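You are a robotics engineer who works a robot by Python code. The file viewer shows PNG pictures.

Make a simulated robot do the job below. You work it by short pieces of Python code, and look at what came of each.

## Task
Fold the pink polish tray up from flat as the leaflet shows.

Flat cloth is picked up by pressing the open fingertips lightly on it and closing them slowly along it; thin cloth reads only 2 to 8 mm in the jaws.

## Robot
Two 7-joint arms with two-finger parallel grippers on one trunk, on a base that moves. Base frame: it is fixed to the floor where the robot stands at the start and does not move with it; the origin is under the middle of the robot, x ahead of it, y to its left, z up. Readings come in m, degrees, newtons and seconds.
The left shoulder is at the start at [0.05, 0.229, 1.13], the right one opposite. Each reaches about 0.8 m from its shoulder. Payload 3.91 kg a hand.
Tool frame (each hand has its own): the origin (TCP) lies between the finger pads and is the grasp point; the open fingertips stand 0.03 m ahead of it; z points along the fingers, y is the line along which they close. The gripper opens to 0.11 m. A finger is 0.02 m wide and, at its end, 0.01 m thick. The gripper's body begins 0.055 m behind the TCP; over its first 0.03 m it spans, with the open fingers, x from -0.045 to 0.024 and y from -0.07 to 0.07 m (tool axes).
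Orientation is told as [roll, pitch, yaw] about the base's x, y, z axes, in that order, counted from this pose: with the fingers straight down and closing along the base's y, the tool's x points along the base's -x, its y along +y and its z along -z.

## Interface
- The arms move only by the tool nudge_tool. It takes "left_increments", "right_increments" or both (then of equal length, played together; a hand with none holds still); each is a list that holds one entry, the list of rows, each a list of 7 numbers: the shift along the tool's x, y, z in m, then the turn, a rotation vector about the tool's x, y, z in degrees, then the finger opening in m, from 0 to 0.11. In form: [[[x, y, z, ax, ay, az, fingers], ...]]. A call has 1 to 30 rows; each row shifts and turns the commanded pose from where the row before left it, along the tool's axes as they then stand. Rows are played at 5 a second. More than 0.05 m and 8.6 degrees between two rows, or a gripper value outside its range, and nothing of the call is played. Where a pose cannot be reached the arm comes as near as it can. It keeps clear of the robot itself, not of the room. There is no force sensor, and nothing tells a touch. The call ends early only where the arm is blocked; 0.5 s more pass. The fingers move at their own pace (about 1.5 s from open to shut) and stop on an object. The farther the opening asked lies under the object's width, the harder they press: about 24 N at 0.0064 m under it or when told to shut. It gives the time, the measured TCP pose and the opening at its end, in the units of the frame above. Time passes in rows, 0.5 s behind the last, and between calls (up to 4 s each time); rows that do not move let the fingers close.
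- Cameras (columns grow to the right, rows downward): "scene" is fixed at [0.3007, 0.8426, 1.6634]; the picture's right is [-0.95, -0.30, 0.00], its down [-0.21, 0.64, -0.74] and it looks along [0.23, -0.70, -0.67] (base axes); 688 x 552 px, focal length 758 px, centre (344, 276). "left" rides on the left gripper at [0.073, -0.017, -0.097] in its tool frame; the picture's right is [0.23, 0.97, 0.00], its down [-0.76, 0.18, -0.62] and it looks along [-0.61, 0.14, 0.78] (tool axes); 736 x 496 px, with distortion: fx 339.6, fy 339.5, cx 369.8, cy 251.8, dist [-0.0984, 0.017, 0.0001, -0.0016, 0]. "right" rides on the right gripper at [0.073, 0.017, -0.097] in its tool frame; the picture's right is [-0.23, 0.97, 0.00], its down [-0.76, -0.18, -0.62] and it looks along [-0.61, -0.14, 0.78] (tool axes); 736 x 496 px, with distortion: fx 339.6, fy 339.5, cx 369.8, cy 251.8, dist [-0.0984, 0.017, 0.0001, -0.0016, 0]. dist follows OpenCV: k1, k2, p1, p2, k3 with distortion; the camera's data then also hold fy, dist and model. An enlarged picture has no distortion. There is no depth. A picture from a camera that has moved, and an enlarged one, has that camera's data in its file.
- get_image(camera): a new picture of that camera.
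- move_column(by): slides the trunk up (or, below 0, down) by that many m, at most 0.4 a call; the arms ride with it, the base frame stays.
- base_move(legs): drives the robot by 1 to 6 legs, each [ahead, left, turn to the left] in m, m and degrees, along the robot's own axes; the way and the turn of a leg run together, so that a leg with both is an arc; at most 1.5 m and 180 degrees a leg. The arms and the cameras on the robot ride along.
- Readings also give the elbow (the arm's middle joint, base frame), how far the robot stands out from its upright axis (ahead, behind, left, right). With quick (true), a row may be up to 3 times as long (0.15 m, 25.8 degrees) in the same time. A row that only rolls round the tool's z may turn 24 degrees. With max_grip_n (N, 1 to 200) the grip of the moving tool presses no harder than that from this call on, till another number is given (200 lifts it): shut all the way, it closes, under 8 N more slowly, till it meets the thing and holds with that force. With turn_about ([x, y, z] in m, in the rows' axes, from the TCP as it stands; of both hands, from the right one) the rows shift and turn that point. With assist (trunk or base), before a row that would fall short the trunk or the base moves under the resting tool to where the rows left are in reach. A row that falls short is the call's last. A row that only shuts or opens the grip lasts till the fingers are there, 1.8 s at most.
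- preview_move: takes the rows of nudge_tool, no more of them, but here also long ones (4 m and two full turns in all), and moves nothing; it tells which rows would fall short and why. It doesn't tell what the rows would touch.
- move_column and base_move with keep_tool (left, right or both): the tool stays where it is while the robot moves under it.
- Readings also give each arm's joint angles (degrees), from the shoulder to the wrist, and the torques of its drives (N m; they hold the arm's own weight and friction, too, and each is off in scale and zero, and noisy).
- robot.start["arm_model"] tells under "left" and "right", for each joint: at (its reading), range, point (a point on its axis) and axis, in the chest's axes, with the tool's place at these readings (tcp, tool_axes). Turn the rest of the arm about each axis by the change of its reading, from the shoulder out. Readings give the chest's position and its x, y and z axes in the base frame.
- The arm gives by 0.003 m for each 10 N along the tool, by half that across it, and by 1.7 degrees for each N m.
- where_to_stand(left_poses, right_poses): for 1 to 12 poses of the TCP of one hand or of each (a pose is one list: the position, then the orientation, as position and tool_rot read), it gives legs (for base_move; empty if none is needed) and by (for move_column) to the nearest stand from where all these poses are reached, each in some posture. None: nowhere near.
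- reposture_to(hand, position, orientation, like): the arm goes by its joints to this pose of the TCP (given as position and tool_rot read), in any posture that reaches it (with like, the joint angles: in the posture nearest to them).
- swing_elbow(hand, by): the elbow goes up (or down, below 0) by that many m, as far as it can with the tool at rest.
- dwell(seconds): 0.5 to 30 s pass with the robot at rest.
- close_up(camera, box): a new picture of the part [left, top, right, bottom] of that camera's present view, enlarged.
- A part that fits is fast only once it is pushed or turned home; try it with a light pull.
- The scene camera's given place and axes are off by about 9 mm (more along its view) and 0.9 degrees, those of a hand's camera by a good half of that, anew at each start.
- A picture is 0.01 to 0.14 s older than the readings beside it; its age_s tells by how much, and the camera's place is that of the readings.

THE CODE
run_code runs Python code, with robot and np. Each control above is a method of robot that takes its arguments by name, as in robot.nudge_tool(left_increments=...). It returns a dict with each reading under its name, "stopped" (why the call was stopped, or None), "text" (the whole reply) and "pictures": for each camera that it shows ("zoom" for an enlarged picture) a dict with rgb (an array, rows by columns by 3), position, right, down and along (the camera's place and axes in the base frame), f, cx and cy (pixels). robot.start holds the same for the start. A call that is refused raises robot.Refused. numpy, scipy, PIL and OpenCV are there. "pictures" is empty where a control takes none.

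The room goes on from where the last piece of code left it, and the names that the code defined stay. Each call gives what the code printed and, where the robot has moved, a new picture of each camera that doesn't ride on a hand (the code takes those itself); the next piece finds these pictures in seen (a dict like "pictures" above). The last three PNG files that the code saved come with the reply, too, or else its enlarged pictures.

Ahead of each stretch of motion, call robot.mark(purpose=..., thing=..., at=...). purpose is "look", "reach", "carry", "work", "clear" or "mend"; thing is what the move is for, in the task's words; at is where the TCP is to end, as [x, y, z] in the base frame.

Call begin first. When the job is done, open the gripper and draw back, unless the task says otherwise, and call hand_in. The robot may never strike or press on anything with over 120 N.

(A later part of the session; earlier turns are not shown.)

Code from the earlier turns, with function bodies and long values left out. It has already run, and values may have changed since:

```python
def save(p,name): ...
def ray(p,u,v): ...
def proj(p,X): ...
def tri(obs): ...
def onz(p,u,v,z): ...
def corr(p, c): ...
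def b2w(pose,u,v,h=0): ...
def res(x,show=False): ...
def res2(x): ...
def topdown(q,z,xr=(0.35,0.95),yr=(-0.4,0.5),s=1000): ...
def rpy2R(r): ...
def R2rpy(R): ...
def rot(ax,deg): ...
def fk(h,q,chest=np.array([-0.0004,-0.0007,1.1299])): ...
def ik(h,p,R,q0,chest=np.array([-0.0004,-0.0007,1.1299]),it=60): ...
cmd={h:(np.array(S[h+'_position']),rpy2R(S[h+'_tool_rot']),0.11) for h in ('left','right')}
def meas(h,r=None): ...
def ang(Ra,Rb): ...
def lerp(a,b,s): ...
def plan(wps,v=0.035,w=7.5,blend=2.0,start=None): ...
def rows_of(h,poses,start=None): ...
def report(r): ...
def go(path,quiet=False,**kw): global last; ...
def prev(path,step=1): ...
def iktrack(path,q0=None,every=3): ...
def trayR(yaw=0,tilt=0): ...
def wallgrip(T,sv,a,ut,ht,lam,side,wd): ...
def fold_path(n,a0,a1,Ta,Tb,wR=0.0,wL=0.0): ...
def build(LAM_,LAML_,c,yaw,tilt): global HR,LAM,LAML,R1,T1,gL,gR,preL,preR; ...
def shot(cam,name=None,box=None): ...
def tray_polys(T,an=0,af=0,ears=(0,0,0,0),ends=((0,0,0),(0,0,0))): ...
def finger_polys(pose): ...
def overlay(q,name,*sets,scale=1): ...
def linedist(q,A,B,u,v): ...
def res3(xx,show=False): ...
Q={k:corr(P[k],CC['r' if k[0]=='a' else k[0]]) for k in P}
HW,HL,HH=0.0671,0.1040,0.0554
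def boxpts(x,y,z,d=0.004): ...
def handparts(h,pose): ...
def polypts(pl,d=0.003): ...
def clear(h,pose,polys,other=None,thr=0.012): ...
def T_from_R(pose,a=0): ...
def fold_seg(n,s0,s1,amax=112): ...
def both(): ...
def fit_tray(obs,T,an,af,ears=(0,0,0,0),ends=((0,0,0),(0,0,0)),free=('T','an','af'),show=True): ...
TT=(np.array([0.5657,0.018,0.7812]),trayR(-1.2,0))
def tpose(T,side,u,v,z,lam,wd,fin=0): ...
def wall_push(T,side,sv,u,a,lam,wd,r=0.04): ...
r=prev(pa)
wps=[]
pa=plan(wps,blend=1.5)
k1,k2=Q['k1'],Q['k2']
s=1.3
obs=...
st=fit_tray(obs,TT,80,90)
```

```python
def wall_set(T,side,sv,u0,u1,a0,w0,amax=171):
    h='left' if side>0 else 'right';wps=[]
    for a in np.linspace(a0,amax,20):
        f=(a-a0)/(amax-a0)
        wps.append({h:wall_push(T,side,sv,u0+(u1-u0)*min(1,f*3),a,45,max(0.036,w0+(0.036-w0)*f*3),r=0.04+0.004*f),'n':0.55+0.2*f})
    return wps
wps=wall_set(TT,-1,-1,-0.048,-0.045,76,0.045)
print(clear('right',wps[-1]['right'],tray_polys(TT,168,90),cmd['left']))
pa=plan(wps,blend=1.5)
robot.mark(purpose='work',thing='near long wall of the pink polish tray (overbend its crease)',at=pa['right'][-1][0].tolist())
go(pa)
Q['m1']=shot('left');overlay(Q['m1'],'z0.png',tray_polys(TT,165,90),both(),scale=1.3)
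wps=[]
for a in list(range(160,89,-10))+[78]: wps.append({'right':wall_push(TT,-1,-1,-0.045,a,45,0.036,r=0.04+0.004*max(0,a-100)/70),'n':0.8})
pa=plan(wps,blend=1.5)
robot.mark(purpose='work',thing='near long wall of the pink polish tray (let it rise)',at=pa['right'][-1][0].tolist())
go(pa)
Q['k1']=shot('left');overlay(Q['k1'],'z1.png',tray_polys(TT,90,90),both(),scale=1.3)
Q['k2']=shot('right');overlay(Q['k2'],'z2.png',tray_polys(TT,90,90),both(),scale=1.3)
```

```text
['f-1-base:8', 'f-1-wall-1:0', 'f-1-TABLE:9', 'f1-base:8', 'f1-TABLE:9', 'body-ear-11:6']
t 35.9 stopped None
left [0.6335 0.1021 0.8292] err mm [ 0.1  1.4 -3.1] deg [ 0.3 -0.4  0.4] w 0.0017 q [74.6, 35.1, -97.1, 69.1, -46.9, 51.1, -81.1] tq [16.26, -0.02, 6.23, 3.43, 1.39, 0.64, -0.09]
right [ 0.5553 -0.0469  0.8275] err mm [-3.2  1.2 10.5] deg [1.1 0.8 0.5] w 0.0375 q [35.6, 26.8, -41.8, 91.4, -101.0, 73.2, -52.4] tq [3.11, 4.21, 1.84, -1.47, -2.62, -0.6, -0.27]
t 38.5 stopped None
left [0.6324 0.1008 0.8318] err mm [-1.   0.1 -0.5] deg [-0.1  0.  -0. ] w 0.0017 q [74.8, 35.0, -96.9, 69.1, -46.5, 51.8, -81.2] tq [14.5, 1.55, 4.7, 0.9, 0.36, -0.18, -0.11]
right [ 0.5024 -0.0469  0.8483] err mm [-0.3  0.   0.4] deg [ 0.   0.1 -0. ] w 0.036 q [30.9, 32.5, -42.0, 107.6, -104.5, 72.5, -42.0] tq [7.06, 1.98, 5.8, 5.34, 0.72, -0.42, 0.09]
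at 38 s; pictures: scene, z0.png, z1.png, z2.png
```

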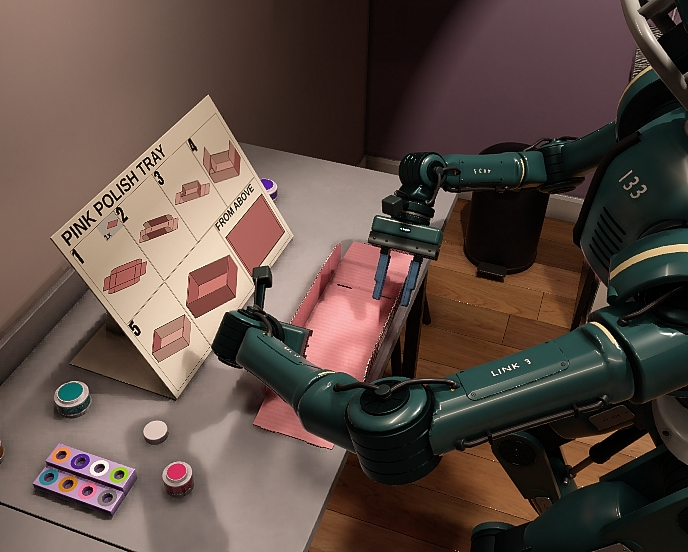

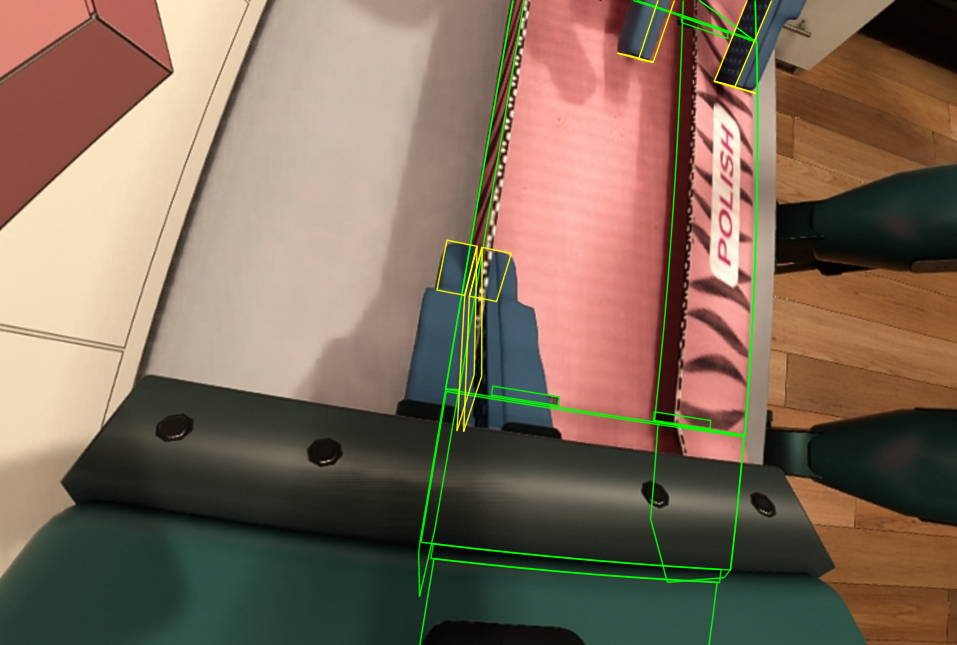

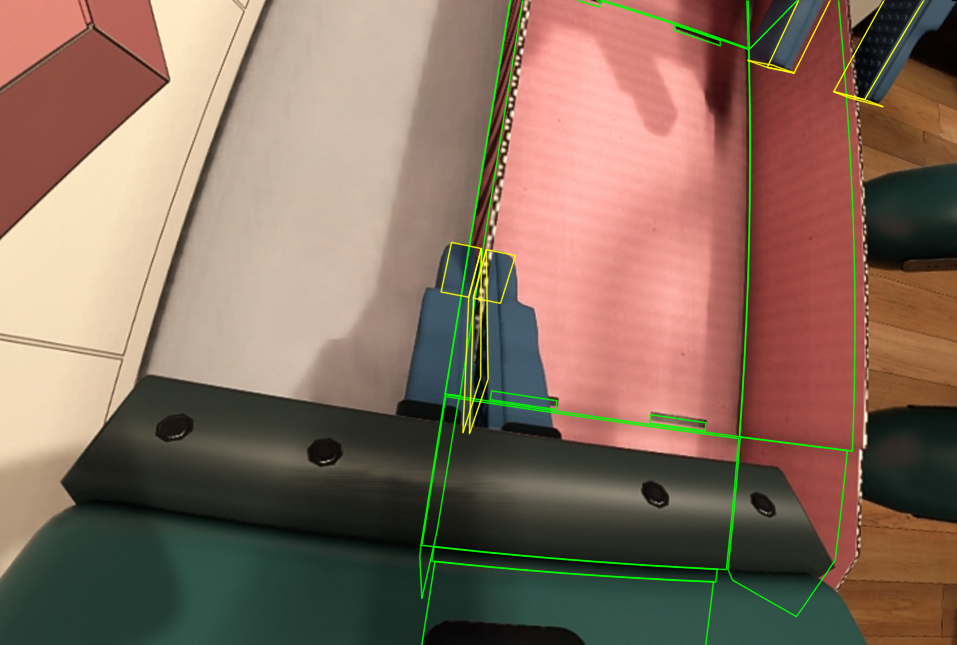

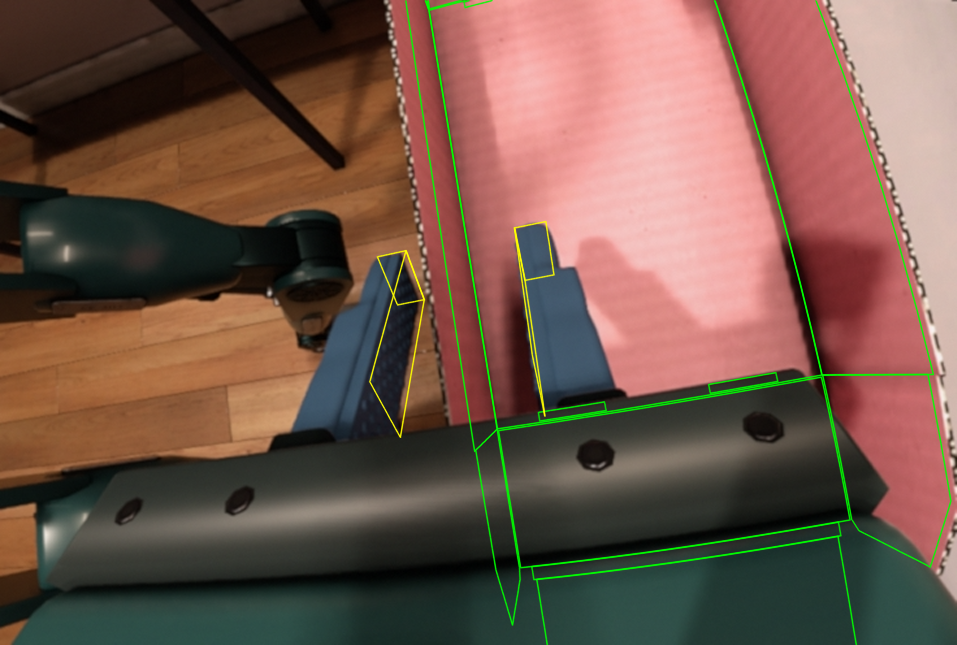

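```python
k1,k2=Q['k1'],Q['k2'];s=1.3
obs=[(k2,'wall-1',1,2,388/s,20/s),(k2,'wall-1',1,2,446/s,400/s),(k2,'wall1',1,2,836/s,30/s),(k2,'wall1',1,2,922/s,280/s),(k1,'wall-1',1,2,862/s,150/s),(k1,'wall-1',1,None,866/s,447/s),(k1,'wall1',1,2,525/s,20/s),(k1,'wall1',1,2,491/s,240/s),
(k1,'slot1-1',1,None,651/s,421/s),(k1,'slot1-1',2,None,707/s,428/s)]
st=fit_tray(obs,TT,84,90)
TT=(np.array([0.5652,0.0178,0.7812]),trayR(-1.0,0))
UR,HR=-0.045,0.028
hR=wallgrip(TT,-1,88,UR,HR,45,-1,0.02)
pa=plan([{'right':hR}],v=0.012);pa['right']+=[(hR[0],hR[1],0.0)]
robot.mark(purpose='reach',thing='near long wall of the pink polish tray (hold the tray)',at=hR[0].tolist())
go(pa)
def wall_push(T,side,sv,u,a,lam,wd,r=0.04):
    ar=np.radians(a);dz=0.0095*np.sin(np.radians(lam))
    if a<90: v=HH*np.cos(ar)+0.001;z=r-0.5*HH*(1-np.sin(ar))
    else: v=r*np.cos(ar)+0.001*np.sin(ar);z=r*np.sin(ar)-0.001*np.cos(ar)
    return tpose(T,side,u,sv*(HW+v),z+dz,lam,wd,sv)
Lo=(cmd['left'][0],cmd['left'][1],0.05)
L1=wall_push(TT,1,1,0.058,58,45,0.06)
wps=[{'left':Lo,'n':3},{'left':L1,'n':2}]+wall_set(TT,1,1,0.058,0.045,62,0.056,amax=162)
pa=plan(wps,blend=1.5)
for a in(62,100,130,155): print(a,clear('left',wall_push(TT,1,1,0.046,a,45,0.036),tray_polys(TT,88,a),cmd['right']))
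r=prev(pa)
if 'every row' in r['text']:
    robot.mark(purpose='work',thing='far long wall of the pink polish tray (overbend its crease)',at=pa['left'][-1][0].tolist())
    go(pa)
    Q['m']=shot('scene',None,[200,200,440,450]);overlay(Q['m'],'z0.png',tray_polys(TT,88,155),both(),scale=1.5)
    Q['m1']=shot('left');overlay(Q['m1'],'z1.png',tray_polys(TT,88,155),both(),scale=1.3)
    Q['m2']=shot('right');overlay(Q['m2'],'z2.png',tray_polys(TT,88,155),both(),scale=1.3)
```

```text
cost 5.4 c [0.5664 0.0172 0.7835] rpy [-0.4 -1.1 -0.6] walls 83.7 90.6 ears [0. 0. 0. 0.] ends [[0.0, 0.0, 0.0], [0.0, 0.0, 0.0]]
t 40.3 stopped None
left [0.6319 0.1007 0.8316] err mm [-1.5  0.  -0.7] deg [-0.1  0.2 -0.2] w 0.0017 q [74.8, 35.0, -96.9, 69.1, -46.5, 52.0, -81.1] tq [16.0, 2.11, 5.24, 0.15, 0.23, -0.53, -0.16]
right [ 0.4953 -0.0469  0.831 ] err mm [0.1 0.3 0.6] deg [-0.1  0.  -0.3] w 0.0011 q [27.7, 32.8, -41.9, 108.4, -107.4, 70.3, -44.0] tq [5.08, 2.41, 5.16, 6.07, 0.91, -0.25, 0.02]
62 ['f-1-wall1:1']
100 ['f-1-wall1:1']
130 ['f-1-wall1:1']
155 ['f-1-wall1:1']
20 rows: every row is in reach
t 45.2 stopped None
left [0.5778 0.0843 0.8314] err mm [3.9 0.4 7.7] deg [-0.5 -0.9  0.2] w 0.0369 q [76.9, 41.0, -101.8, 87.2, -54.3, 41.4, -69.6] tq [5.4, 1.3, -1.23, 2.33, -0.49, 1.25, 0.14]
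right [ 0.4946 -0.0477  0.8313] err mm [-0.6 -0.5  0.9] deg [-0.2  0.2  0.5] w 0.0011 q [27.9, 32.7, -42.1, 108.1, -106.9, 70.6, -44.7] tq [6.67, 1.79, 6.61, 5.39, 0.64, -1.26, 0.05]
at 47 s; pictures: scene, z0.png, z1.png, z2.png
```

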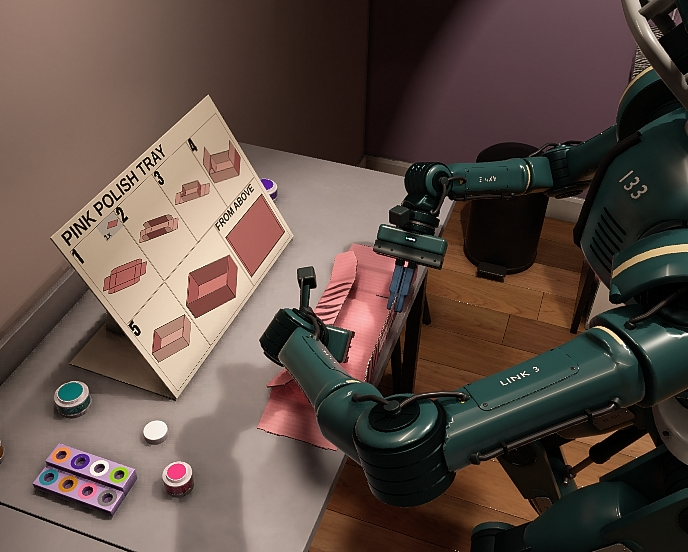

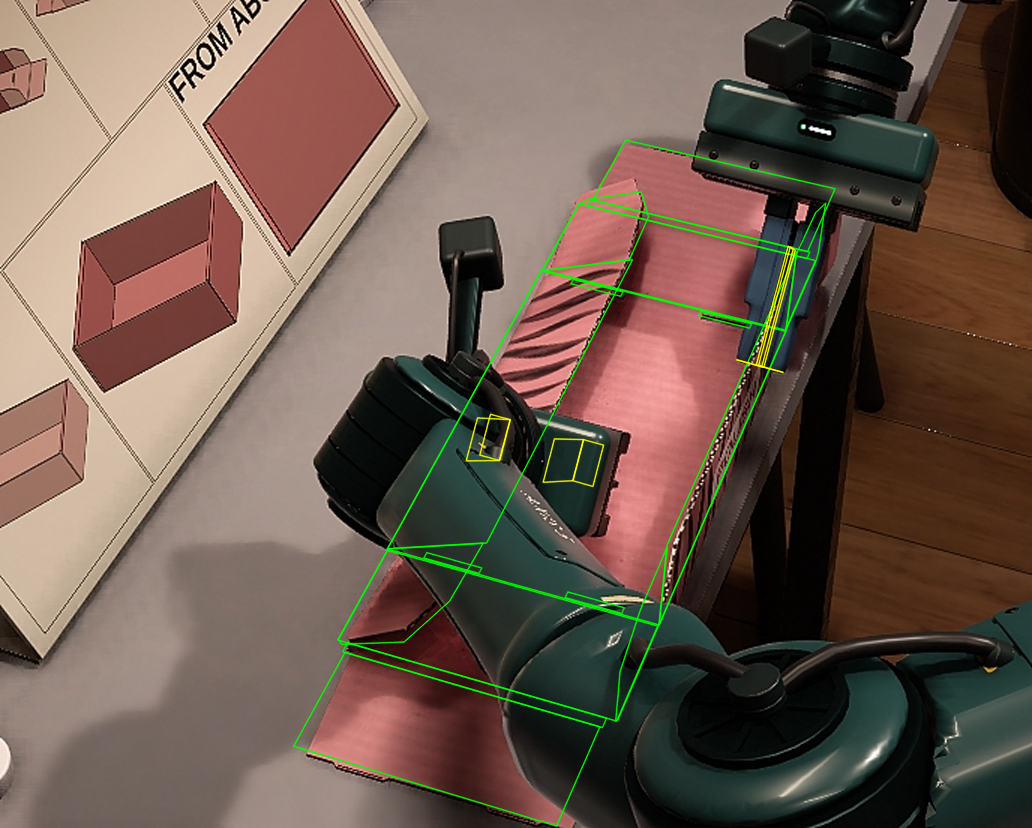

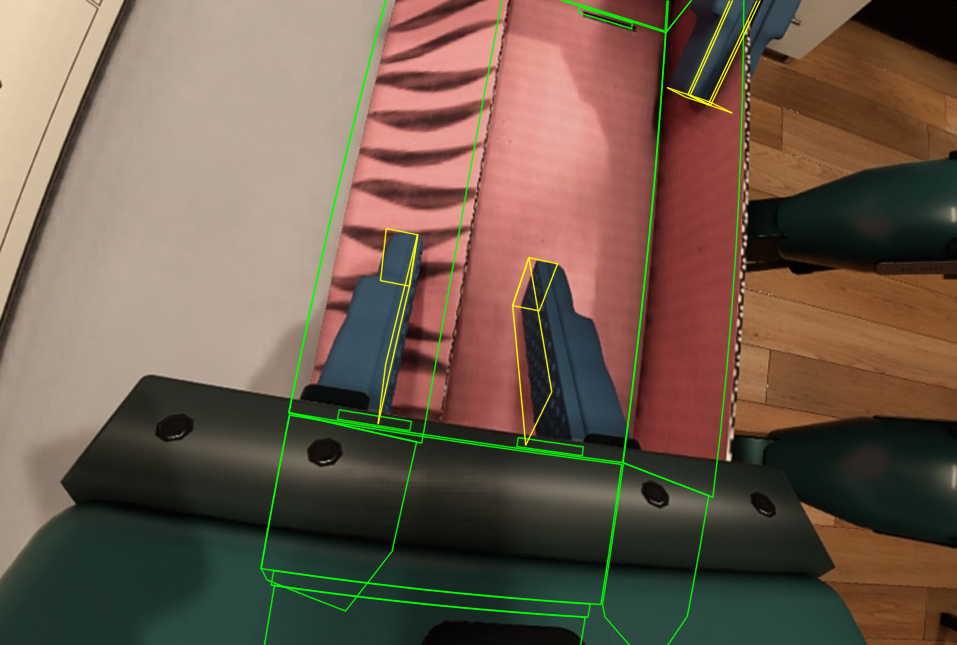

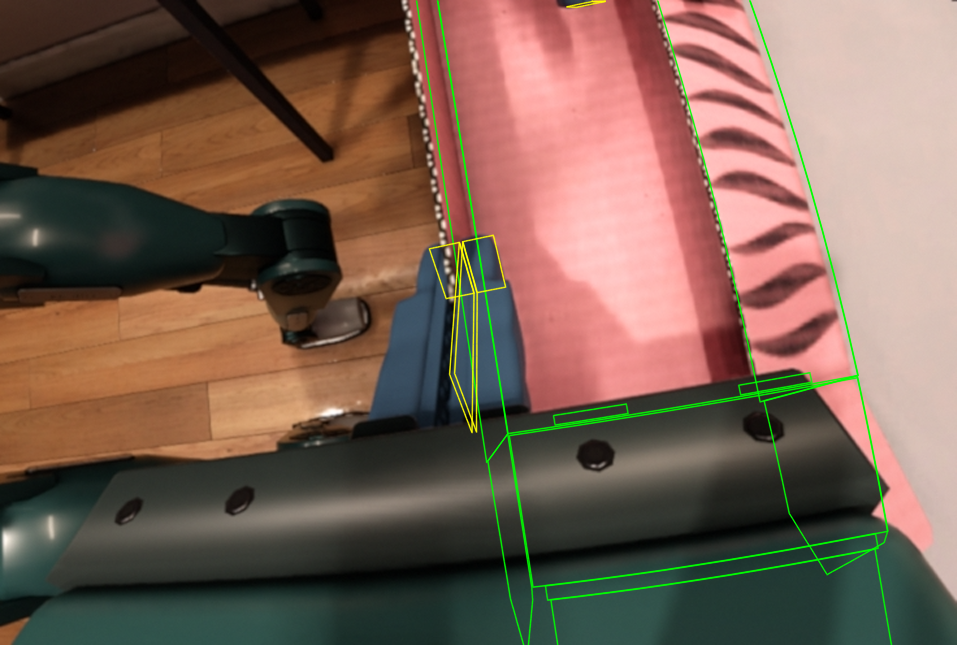

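```python
k0,k1,k2=Q['m'],Q['m1'],Q['m2'];s=1.3
obs=[(k2,'wall-1',1,2,408/s,20/s),(k2,'wall-1',1,2,441/s,220/s),(k2,'wall1',1,2,660/s,20/s),(k2,'wall1',1,2,748/s,360/s),(k1,'wall-1',1,2,748/s,100/s),(k1,'wall-1',1,2,731/s,450/s),(k1,'wall1',1,2,506/s,20/s),(k1,'wall1',1,2,444/s,410/s),
(k1,'wall1',0,3,393/s,20/s),(k1,'wall1',0,3,316/s,370/s),(k0,'flap1',1,None,307/1.5,754/1.5),(k0,'flap-1',1,None,627/1.5,142/1.5),(k0,'ear-11',3,None,635/1.5,181/1.5)]
st=fit_tray(obs,TT,88,150)
overlay(Q['m'],'z0.png',tray_polys(*st),both(),scale=1.5)
```

```text
cost 34.7 c [0.5594 0.0198 0.7826] rpy [-0.1 -0.4 -0. ] walls 91.8 148.9 ears [-0. -0. -0.  0.] ends [[-0.0, -0.0, -0.0], [0.0, 0.0, 0.0]]
at 47 s; pictures: z0.png
```

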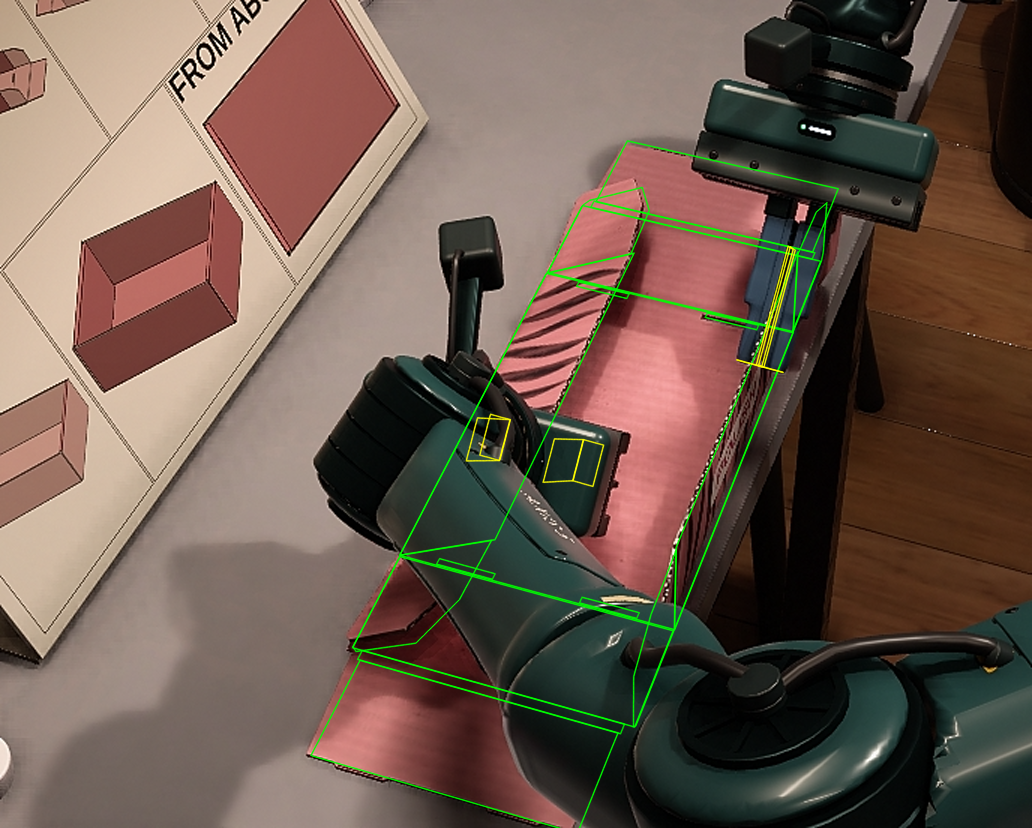

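```python
wps=[]
for a in list(range(150,89,-10))+[80,68]: wps.append({'left':wall_push(TT,1,1,0.045,a,45,0.036+max(0,120-a)*0.0001,r=0.04+0.004*max(0,a-100)/70),'n':0.8})
pa=plan(wps,blend=1.5)
robot.mark(purpose='work',thing='far long wall of the pink polish tray (let it rise)',at=pa['left'][-1][0].tolist())
go(pa)
Q['k']=shot('scene',None,[200,200,440,450]);overlay(Q['k'],'z0.png',tray_polys(TT,88,80),both(),scale=1.5)
Q['k1']=shot('left');overlay(Q['k1'],'z1.png',tray_polys(TT,88,80),both(),scale=1.3)
Q['k2']=shot('right');overlay(Q['k2'],'z2.png',tray_polys(TT,88,80),both(),scale=1.3)
```

```text
t 49.0 stopped None
left [0.6339 0.0834 0.847 ] err mm [-0.7  0.6 -0.1] deg [-0.  -0.1 -0.1] w 0.0416 q [78.1, 33.3, -98.8, 70.9, -48.7, 50.9, -75.2] tq [14.61, 1.73, 4.87, 0.85, 0.52, -0.24, -0.03]
right [ 0.4947 -0.0462  0.8315] err mm [-0.5  1.   1.1] deg [0.  0.  0.3] w 0.0011 q [27.8, 32.7, -42.0, 108.2, -107.2, 70.3, -44.6] tq [6.23, 2.1, 5.65, 5.37, 0.7, -0.46, 0.08]
at 49 s; pictures: scene, z0.png, z1.png, z2.png
```

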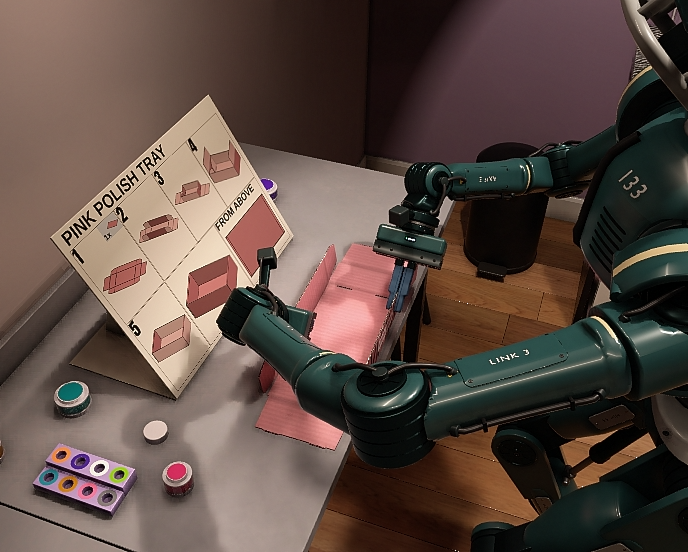

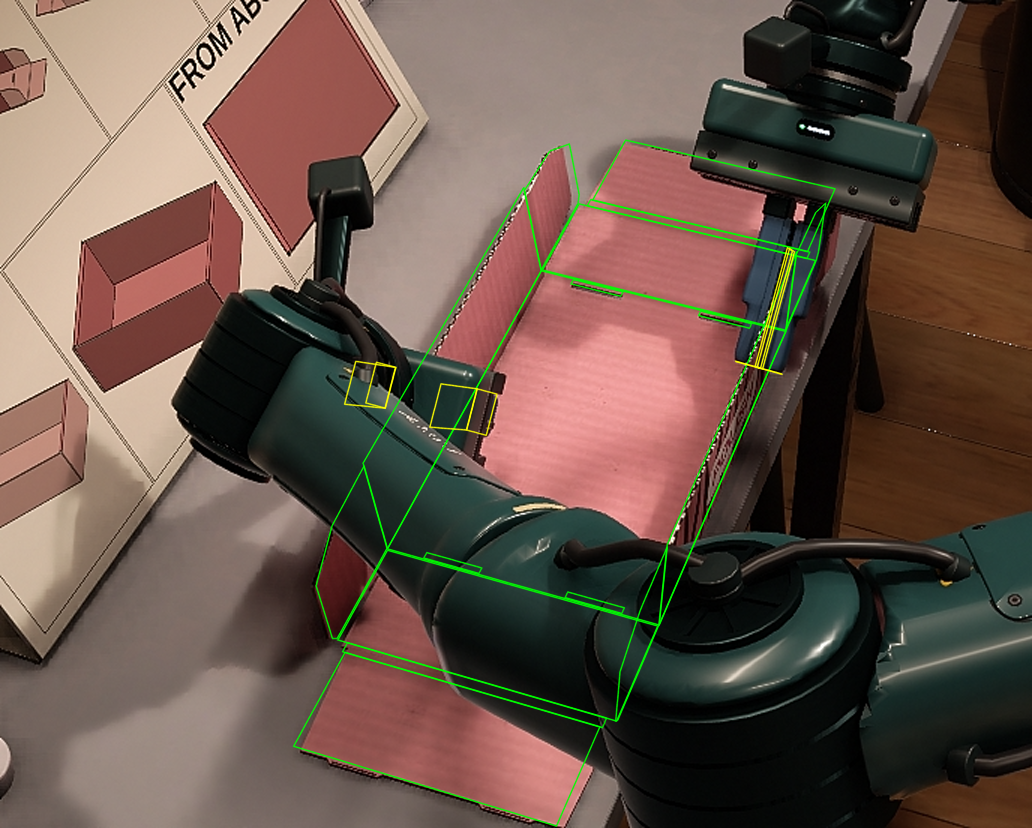

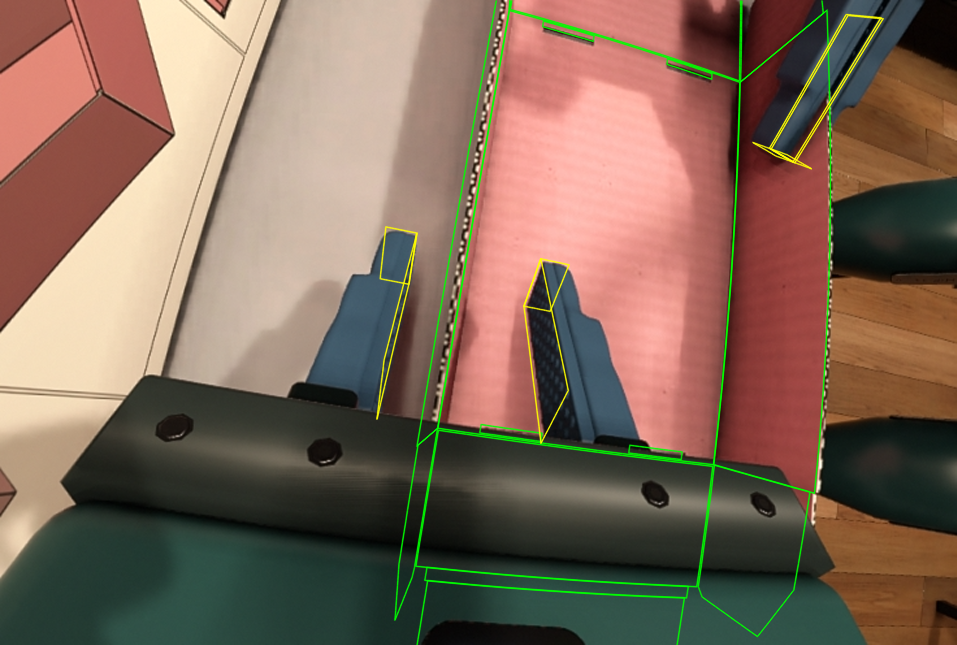

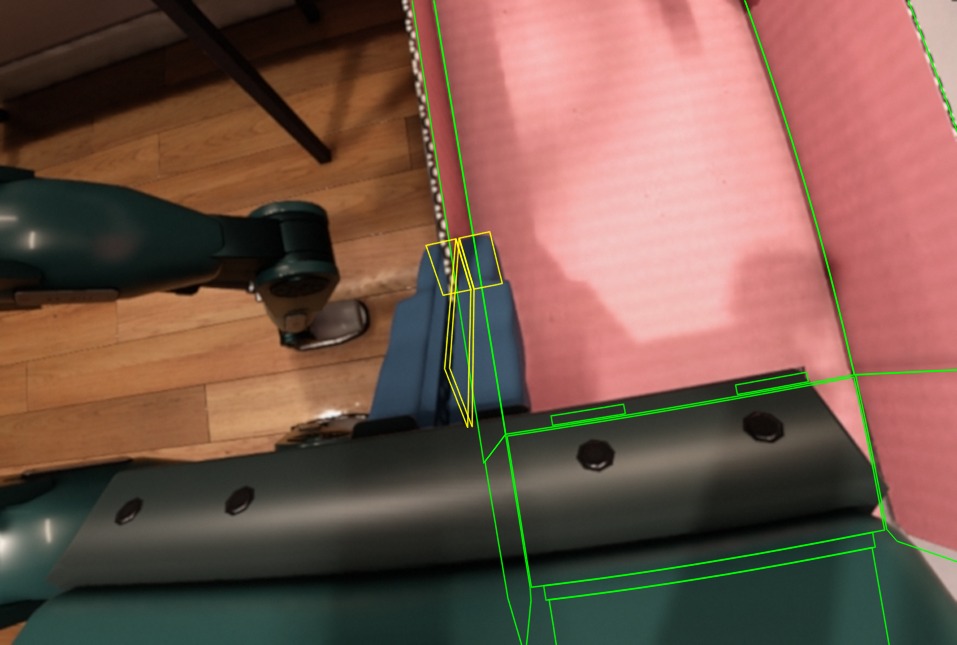

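```python
TT=(np.array([0.5640,0.0185,0.7815]),trayR(-0.3,0))
def earpose(T,side,sv,a,bp,bo,z=0.019,lam=45):
    """a: leading tip corner's distance outward from the ear's hinge; bp/bo: inner/outer pad, inward from the wall"""
    u=side*(HL+a+0.0095*np.cos(np.radians(lam)))
    return tpose(T,side,u,sv*(HW-(bp+bo)/2),z,lam,bp-bo)
def ear_sweep(T,side,sv,bo=-0.013):
    h='left' if side>0 else 'right';r=0.038;w=[]
    for e in(0,20,40,60,75):
        a,b=r*np.cos(np.radians(e)),r*np.sin(np.radians(e));bp=b-0.011
        w.append(({h:earpose(T,side,sv,a,bp,min(bo,bp-0.004)),'n':1.1},e))
    for e,rr in((90,0.029),(110,0.033),(130,0.037),(148,0.04)):
        a,b=rr*np.cos(np.radians(e)),rr*np.sin(np.radians(e))
        w.append(({h:earpose(T,side,sv,a+0.001,b,bo if e<140 else (bo-0.001)/2),'n':1.1},e))
    w.append(({h:earpose(T,side,sv,-0.039,0.0125,-0.0012),'n':1.5},164))
    return w
sw=ear_sweep(TT,1,1)
up=earpose(TT,1,1,-0.03,0.005,-0.02,z=0.072)
out1=earpose(TT,1,1,0.022,-0.036,-0.040,z=0.062)
out2=earpose(TT,1,1,0.036,-0.034,-0.038,z=0.026)
pa1=plan([{'left':up,'n':2},{'left':out1,'n':2},{'left':out2,'n':2}]+[x for x,e in sw],blend=1.5,v=0.025)
for i in range(8): print(i,clear('left',pa1['left'][i],tray_polys(TT,88,80,(0,0,0,-5)),cmd['right'],thr=0.008))
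for x_,e in sw: print(e,clear('left',x_['left'],tray_polys(TT,88,88,(0,0,0,e)),cmd['right'],thr=0.008))
r=prev(pa1)
```

```text
0 []
1 []
2 []
3 []
4 []
5 []
6 []
7 ['f1-ear11:0']
0 ['f1-ear11:0']
20 ['f1-ear11:1']
40 ['f1-ear11:1']
60 ['f1-ear11:1']
75 ['f1-ear11:1']
90 ['f1-ear11:1']
110 ['f1-ear11:2']
130 ['f1-ear11:1']
148 ['f-1-wall1:5', 'f-1-ear11:5', 'f1-ear11:1']
164 ['f-1-wall1:0', 'f-1-ear11:1', 'f1-ear11:2']
20 rows: every row is in reach
at 49 s; pictures: scene
```

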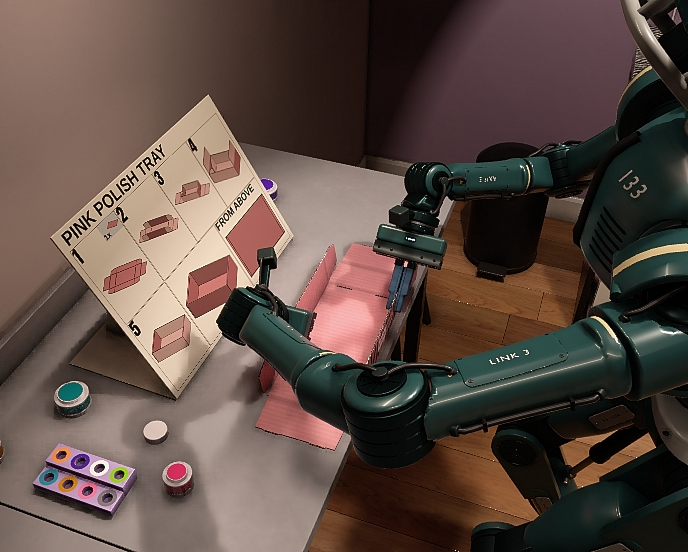

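```python
robot.mark(purpose='work',thing='far left ear of the pink polish tray (fold in)',at=pa1['left'][-1][0].tolist())
go(pa1,max_grip_n=9)
pl=tray_polys(TT,88,90,(0,0,0,160))
Q['m']=shot('scene',None,[200,200,440,450]);overlay(Q['m'],'z0.png',pl,both(),scale=1.5)
Q['m1']=shot('left');overlay(Q['m1'],'z1.png',pl,both(),scale=1.3)
Q['m2']=shot('right');overlay(Q['m2'],'z2.png',pl,both(),scale=1.3)
```

```text
t 53.5 stopped None
left [0.6255 0.1117 0.8211] err mm [-0.4  0.6 -0.6] deg [ 0.1  0.2 -0.1] w 0.0236 q [74.6, 36.5, -98.1, 71.2, -49.0, 50.6, -78.7] tq [14.75, 2.18, 5.02, 1.24, 0.47, -0.28, -0.04]
right [ 0.4946 -0.0463  0.8314] err mm [-0.6  0.9  1. ] deg [0.  0.  0.2] w 0.0011 q [27.7, 32.7, -42.0, 108.2, -107.3, 70.2, -44.6] tq [6.6, 1.21, 5.5, 5.18, 0.81, -0.54, -0.01]
at 53 s; pictures: scene, z0.png, z1.png, z2.png
```

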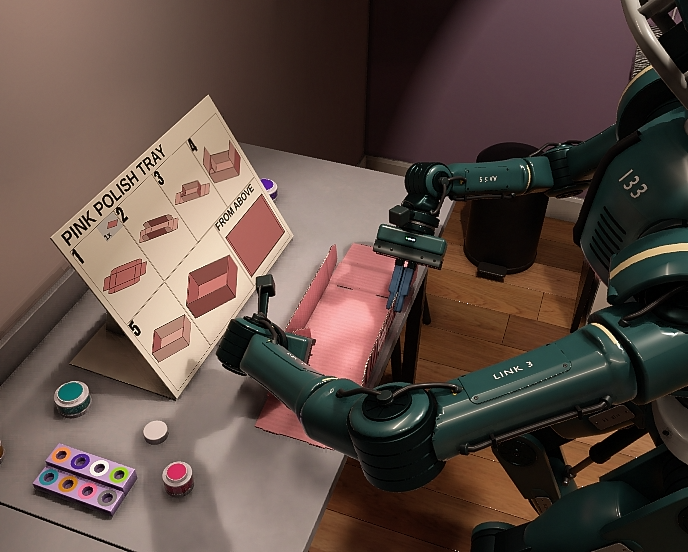

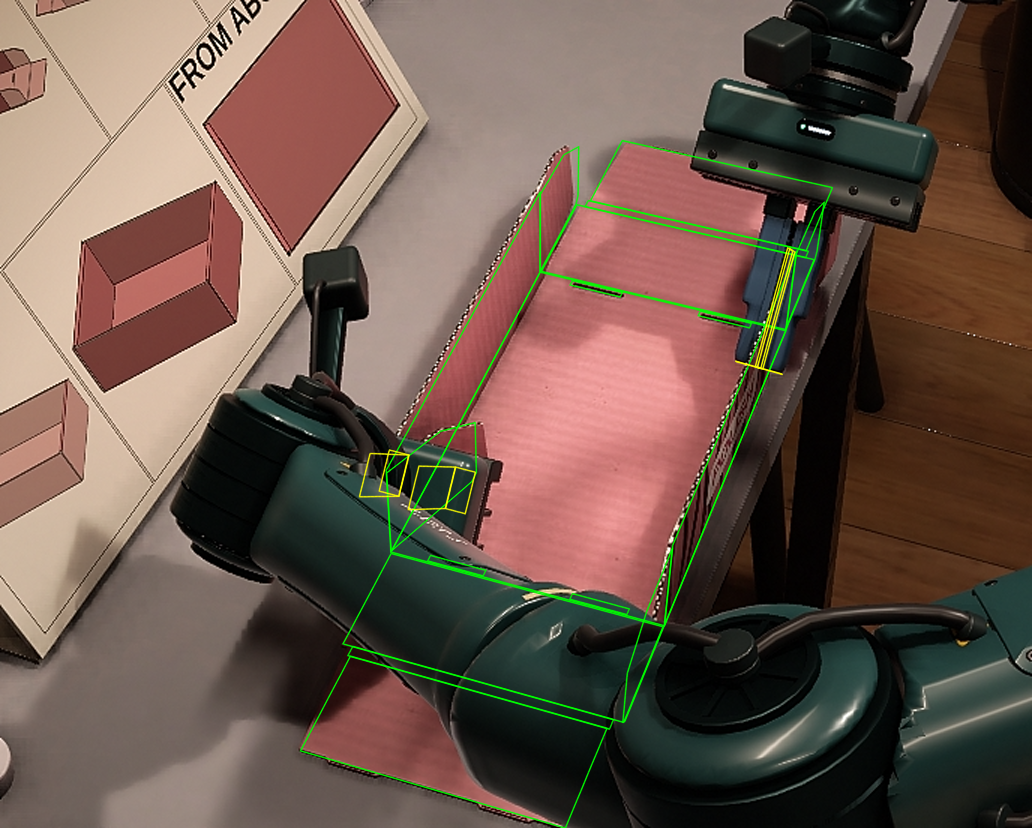

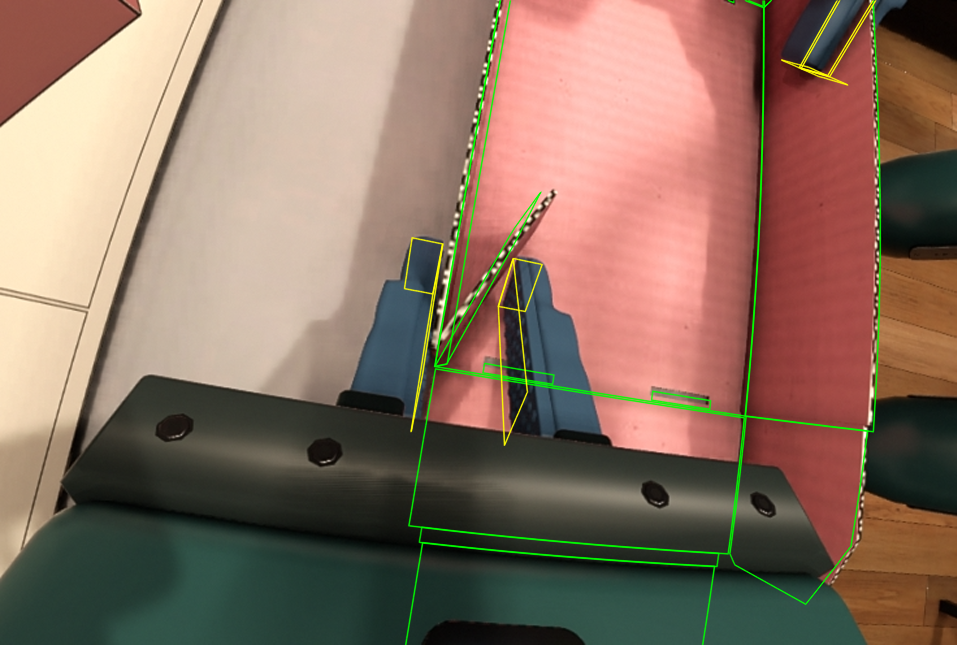

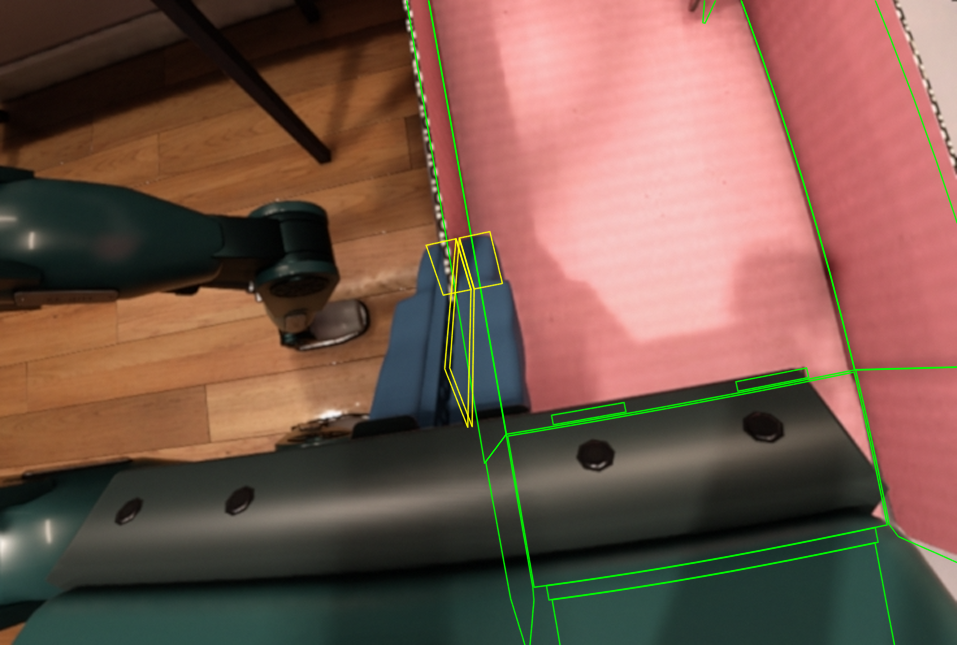

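```python
r=robot.get_image(camera='left');print(r['text'][:400]);save(r['pictures']['left'],'z0.png')
```

```text
taken
at 53 s; pictures: z0.png
```

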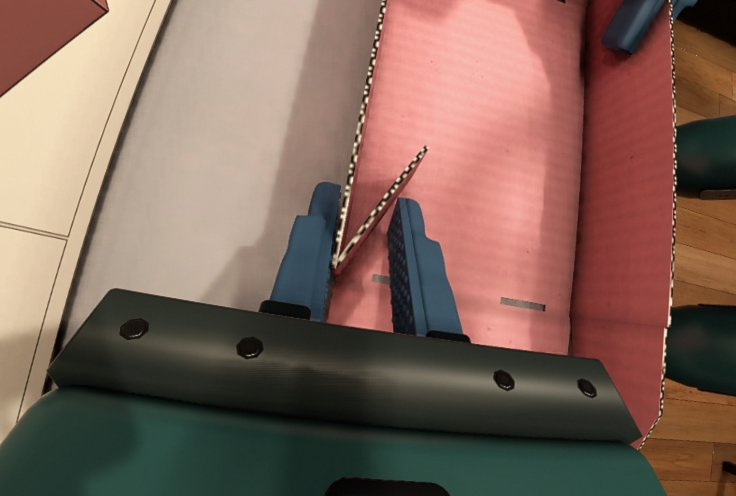

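```python
def ear_release(T,side,sv):
    h='left' if side>0 else 'right'
    return [{h:earpose(T,side,sv,-0.03,0.03,-0.012),'n':1.5},{h:earpose(T,side,sv,0.0,0.033,-0.016,z=0.022),'n':1.5},{h:earpose(T,side,sv,0.028,0.036,-0.004,z=0.024),'n':1.2}]
n0=earpose(TT,1,-1,0.036,-0.024,-0.028,z=0.022)
wps=ear_release(TT,1,1)+[{'left':earpose(TT,1,-1,0.073,0.035,0.025,z=0.026)},{'left':earpose(TT,1,-1,0.074,-0.022,-0.026,z=0.026)},{'left':n0}]
pa=plan(wps,blend=1.5,v=0.028)
for i in range(4,len(pa['left'])): print(i,clear('left',pa['left'][i],tray_polys(TT,88,80,(0,0,-5,80)),cmd['right'],thr=0.008))
r=prev(pa)
if 'every row' in r['text']:
    robot.mark(purpose='reach',thing='near left ear of the pink polish tray',at=n0[0].tolist())
    go(pa)
    pl=tray_polys(TT,88,80,(0,0,0,80))
    Q['m']=shot('scene',None,[200,200,440,450]);overlay(Q['m'],'z0.png',pl,both(),scale=1.5)
    Q['m1']=shot('left');overlay(Q['m1'],'z1.png',pl,both(),scale=1.3)
    Q['m2']=shot('right');overlay(Q['m2'],'z2.png',pl,both(),scale=1.3)
```

```text
4 []
5 []
6 []
7 []
8 []
9 []
10 ['f-1-ear1-1:5']
11 ['f-1-ear1-1:6']
12 ['f-1-ear1-1:3']
13 rows: every row is in reach
t 56.6 stopped None
left [0.4703 0.1857 0.8249] err mm [-1.5 -1.2  0.2] deg [ 0.   0.1 -0.1] w 0.0134 q [73.6, 66.5, -103.7, 109.0, -58.3, 40.4, -74.4] tq [9.65, 2.62, 4.18, 2.71, 0.45, -0.4, -0.06]
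right [ 0.4945 -0.0463  0.8314] err mm [-0.7  0.9  1. ] deg [-0.1  0.   0.4] w 0.0011 q [27.8, 32.7, -42.0, 108.2, -107.1, 70.3, -44.8] tq [6.21, 1.42, 5.8, 5.15, 0.79, -0.66, 0.04]
at 57 s; pictures: scene, z0.png, z1.png, z2.png
```

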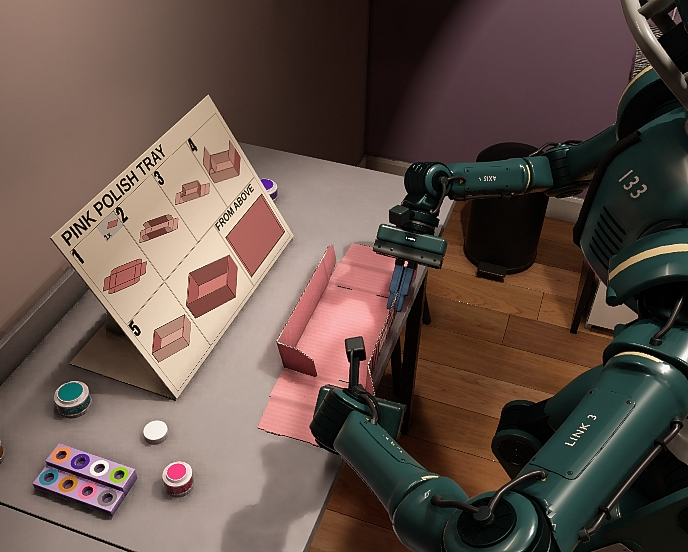

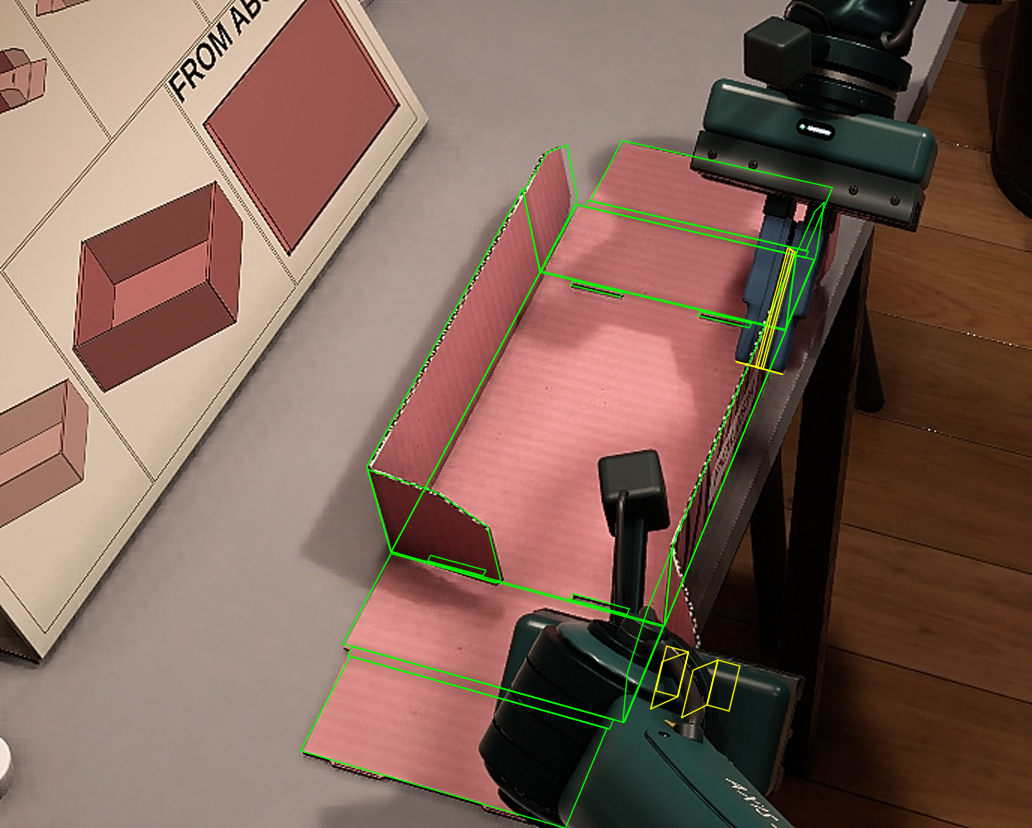

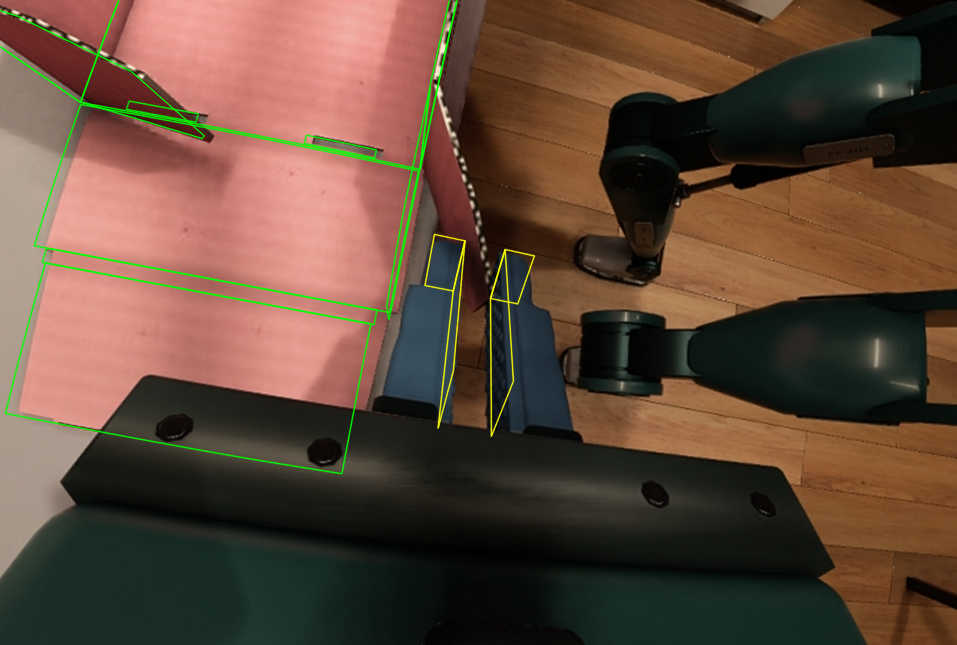

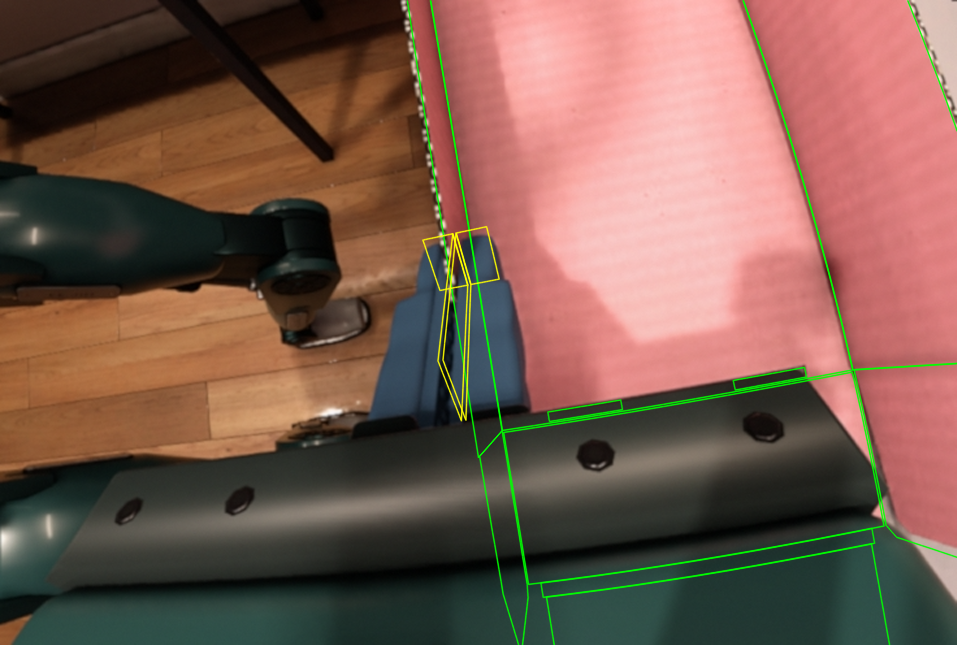

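```python
TT=(np.array([0.5636,0.0187,0.7815]),trayR(0.1,0))
n0=earpose(TT,1,-1,0.040,-0.046,-0.050,z=0.022)
wps=[{'left':earpose(TT,1,-1,0.05,-0.008,-0.032,z=0.023),'n':2},{'left':earpose(TT,1,-1,0.088,-0.008,-0.03,z=0.024),'n':2},{'left':earpose(TT,1,-1,0.085,-0.048,-0.052,z=0.024),'n':2.5},{'left':n0,'n':2.5}]
pa=plan(wps,blend=1.5,v=0.025)
robot.mark(purpose='mend',thing='near left ear of the pink polish tray',at=n0[0].tolist())
go(pa,max_grip_n=12)
pl=tray_polys(TT,88,80,(0,0,0,80))
Q['m1']=shot('left');overlay(Q['m1'],'z1.png',pl,both(),scale=1.3)
```

```text
t 60.0 stopped None
left [0.4482 0.1903 0.8239] err mm [-0.  -0.1 -0.8] deg [-0.  -0.1 -0.2] w 0.0053 q [71.1, 70.3, -102.4, 113.9, -61.7, 39.1, -72.6] tq [8.7, 3.24, 3.97, 2.43, 0.42, -0.35, -0.07]
right [ 0.4946 -0.0462  0.8314] err mm [-0.6  1.   1. ] deg [ 0.  -0.1  0.2] w 0.0011 q [27.8, 32.7, -42.0, 108.2, -107.2, 70.3, -44.7] tq [5.98, 2.09, 5.56, 5.32, 0.7, -0.57, 0.06]
at 60 s; pictures: scene, z1.png
```

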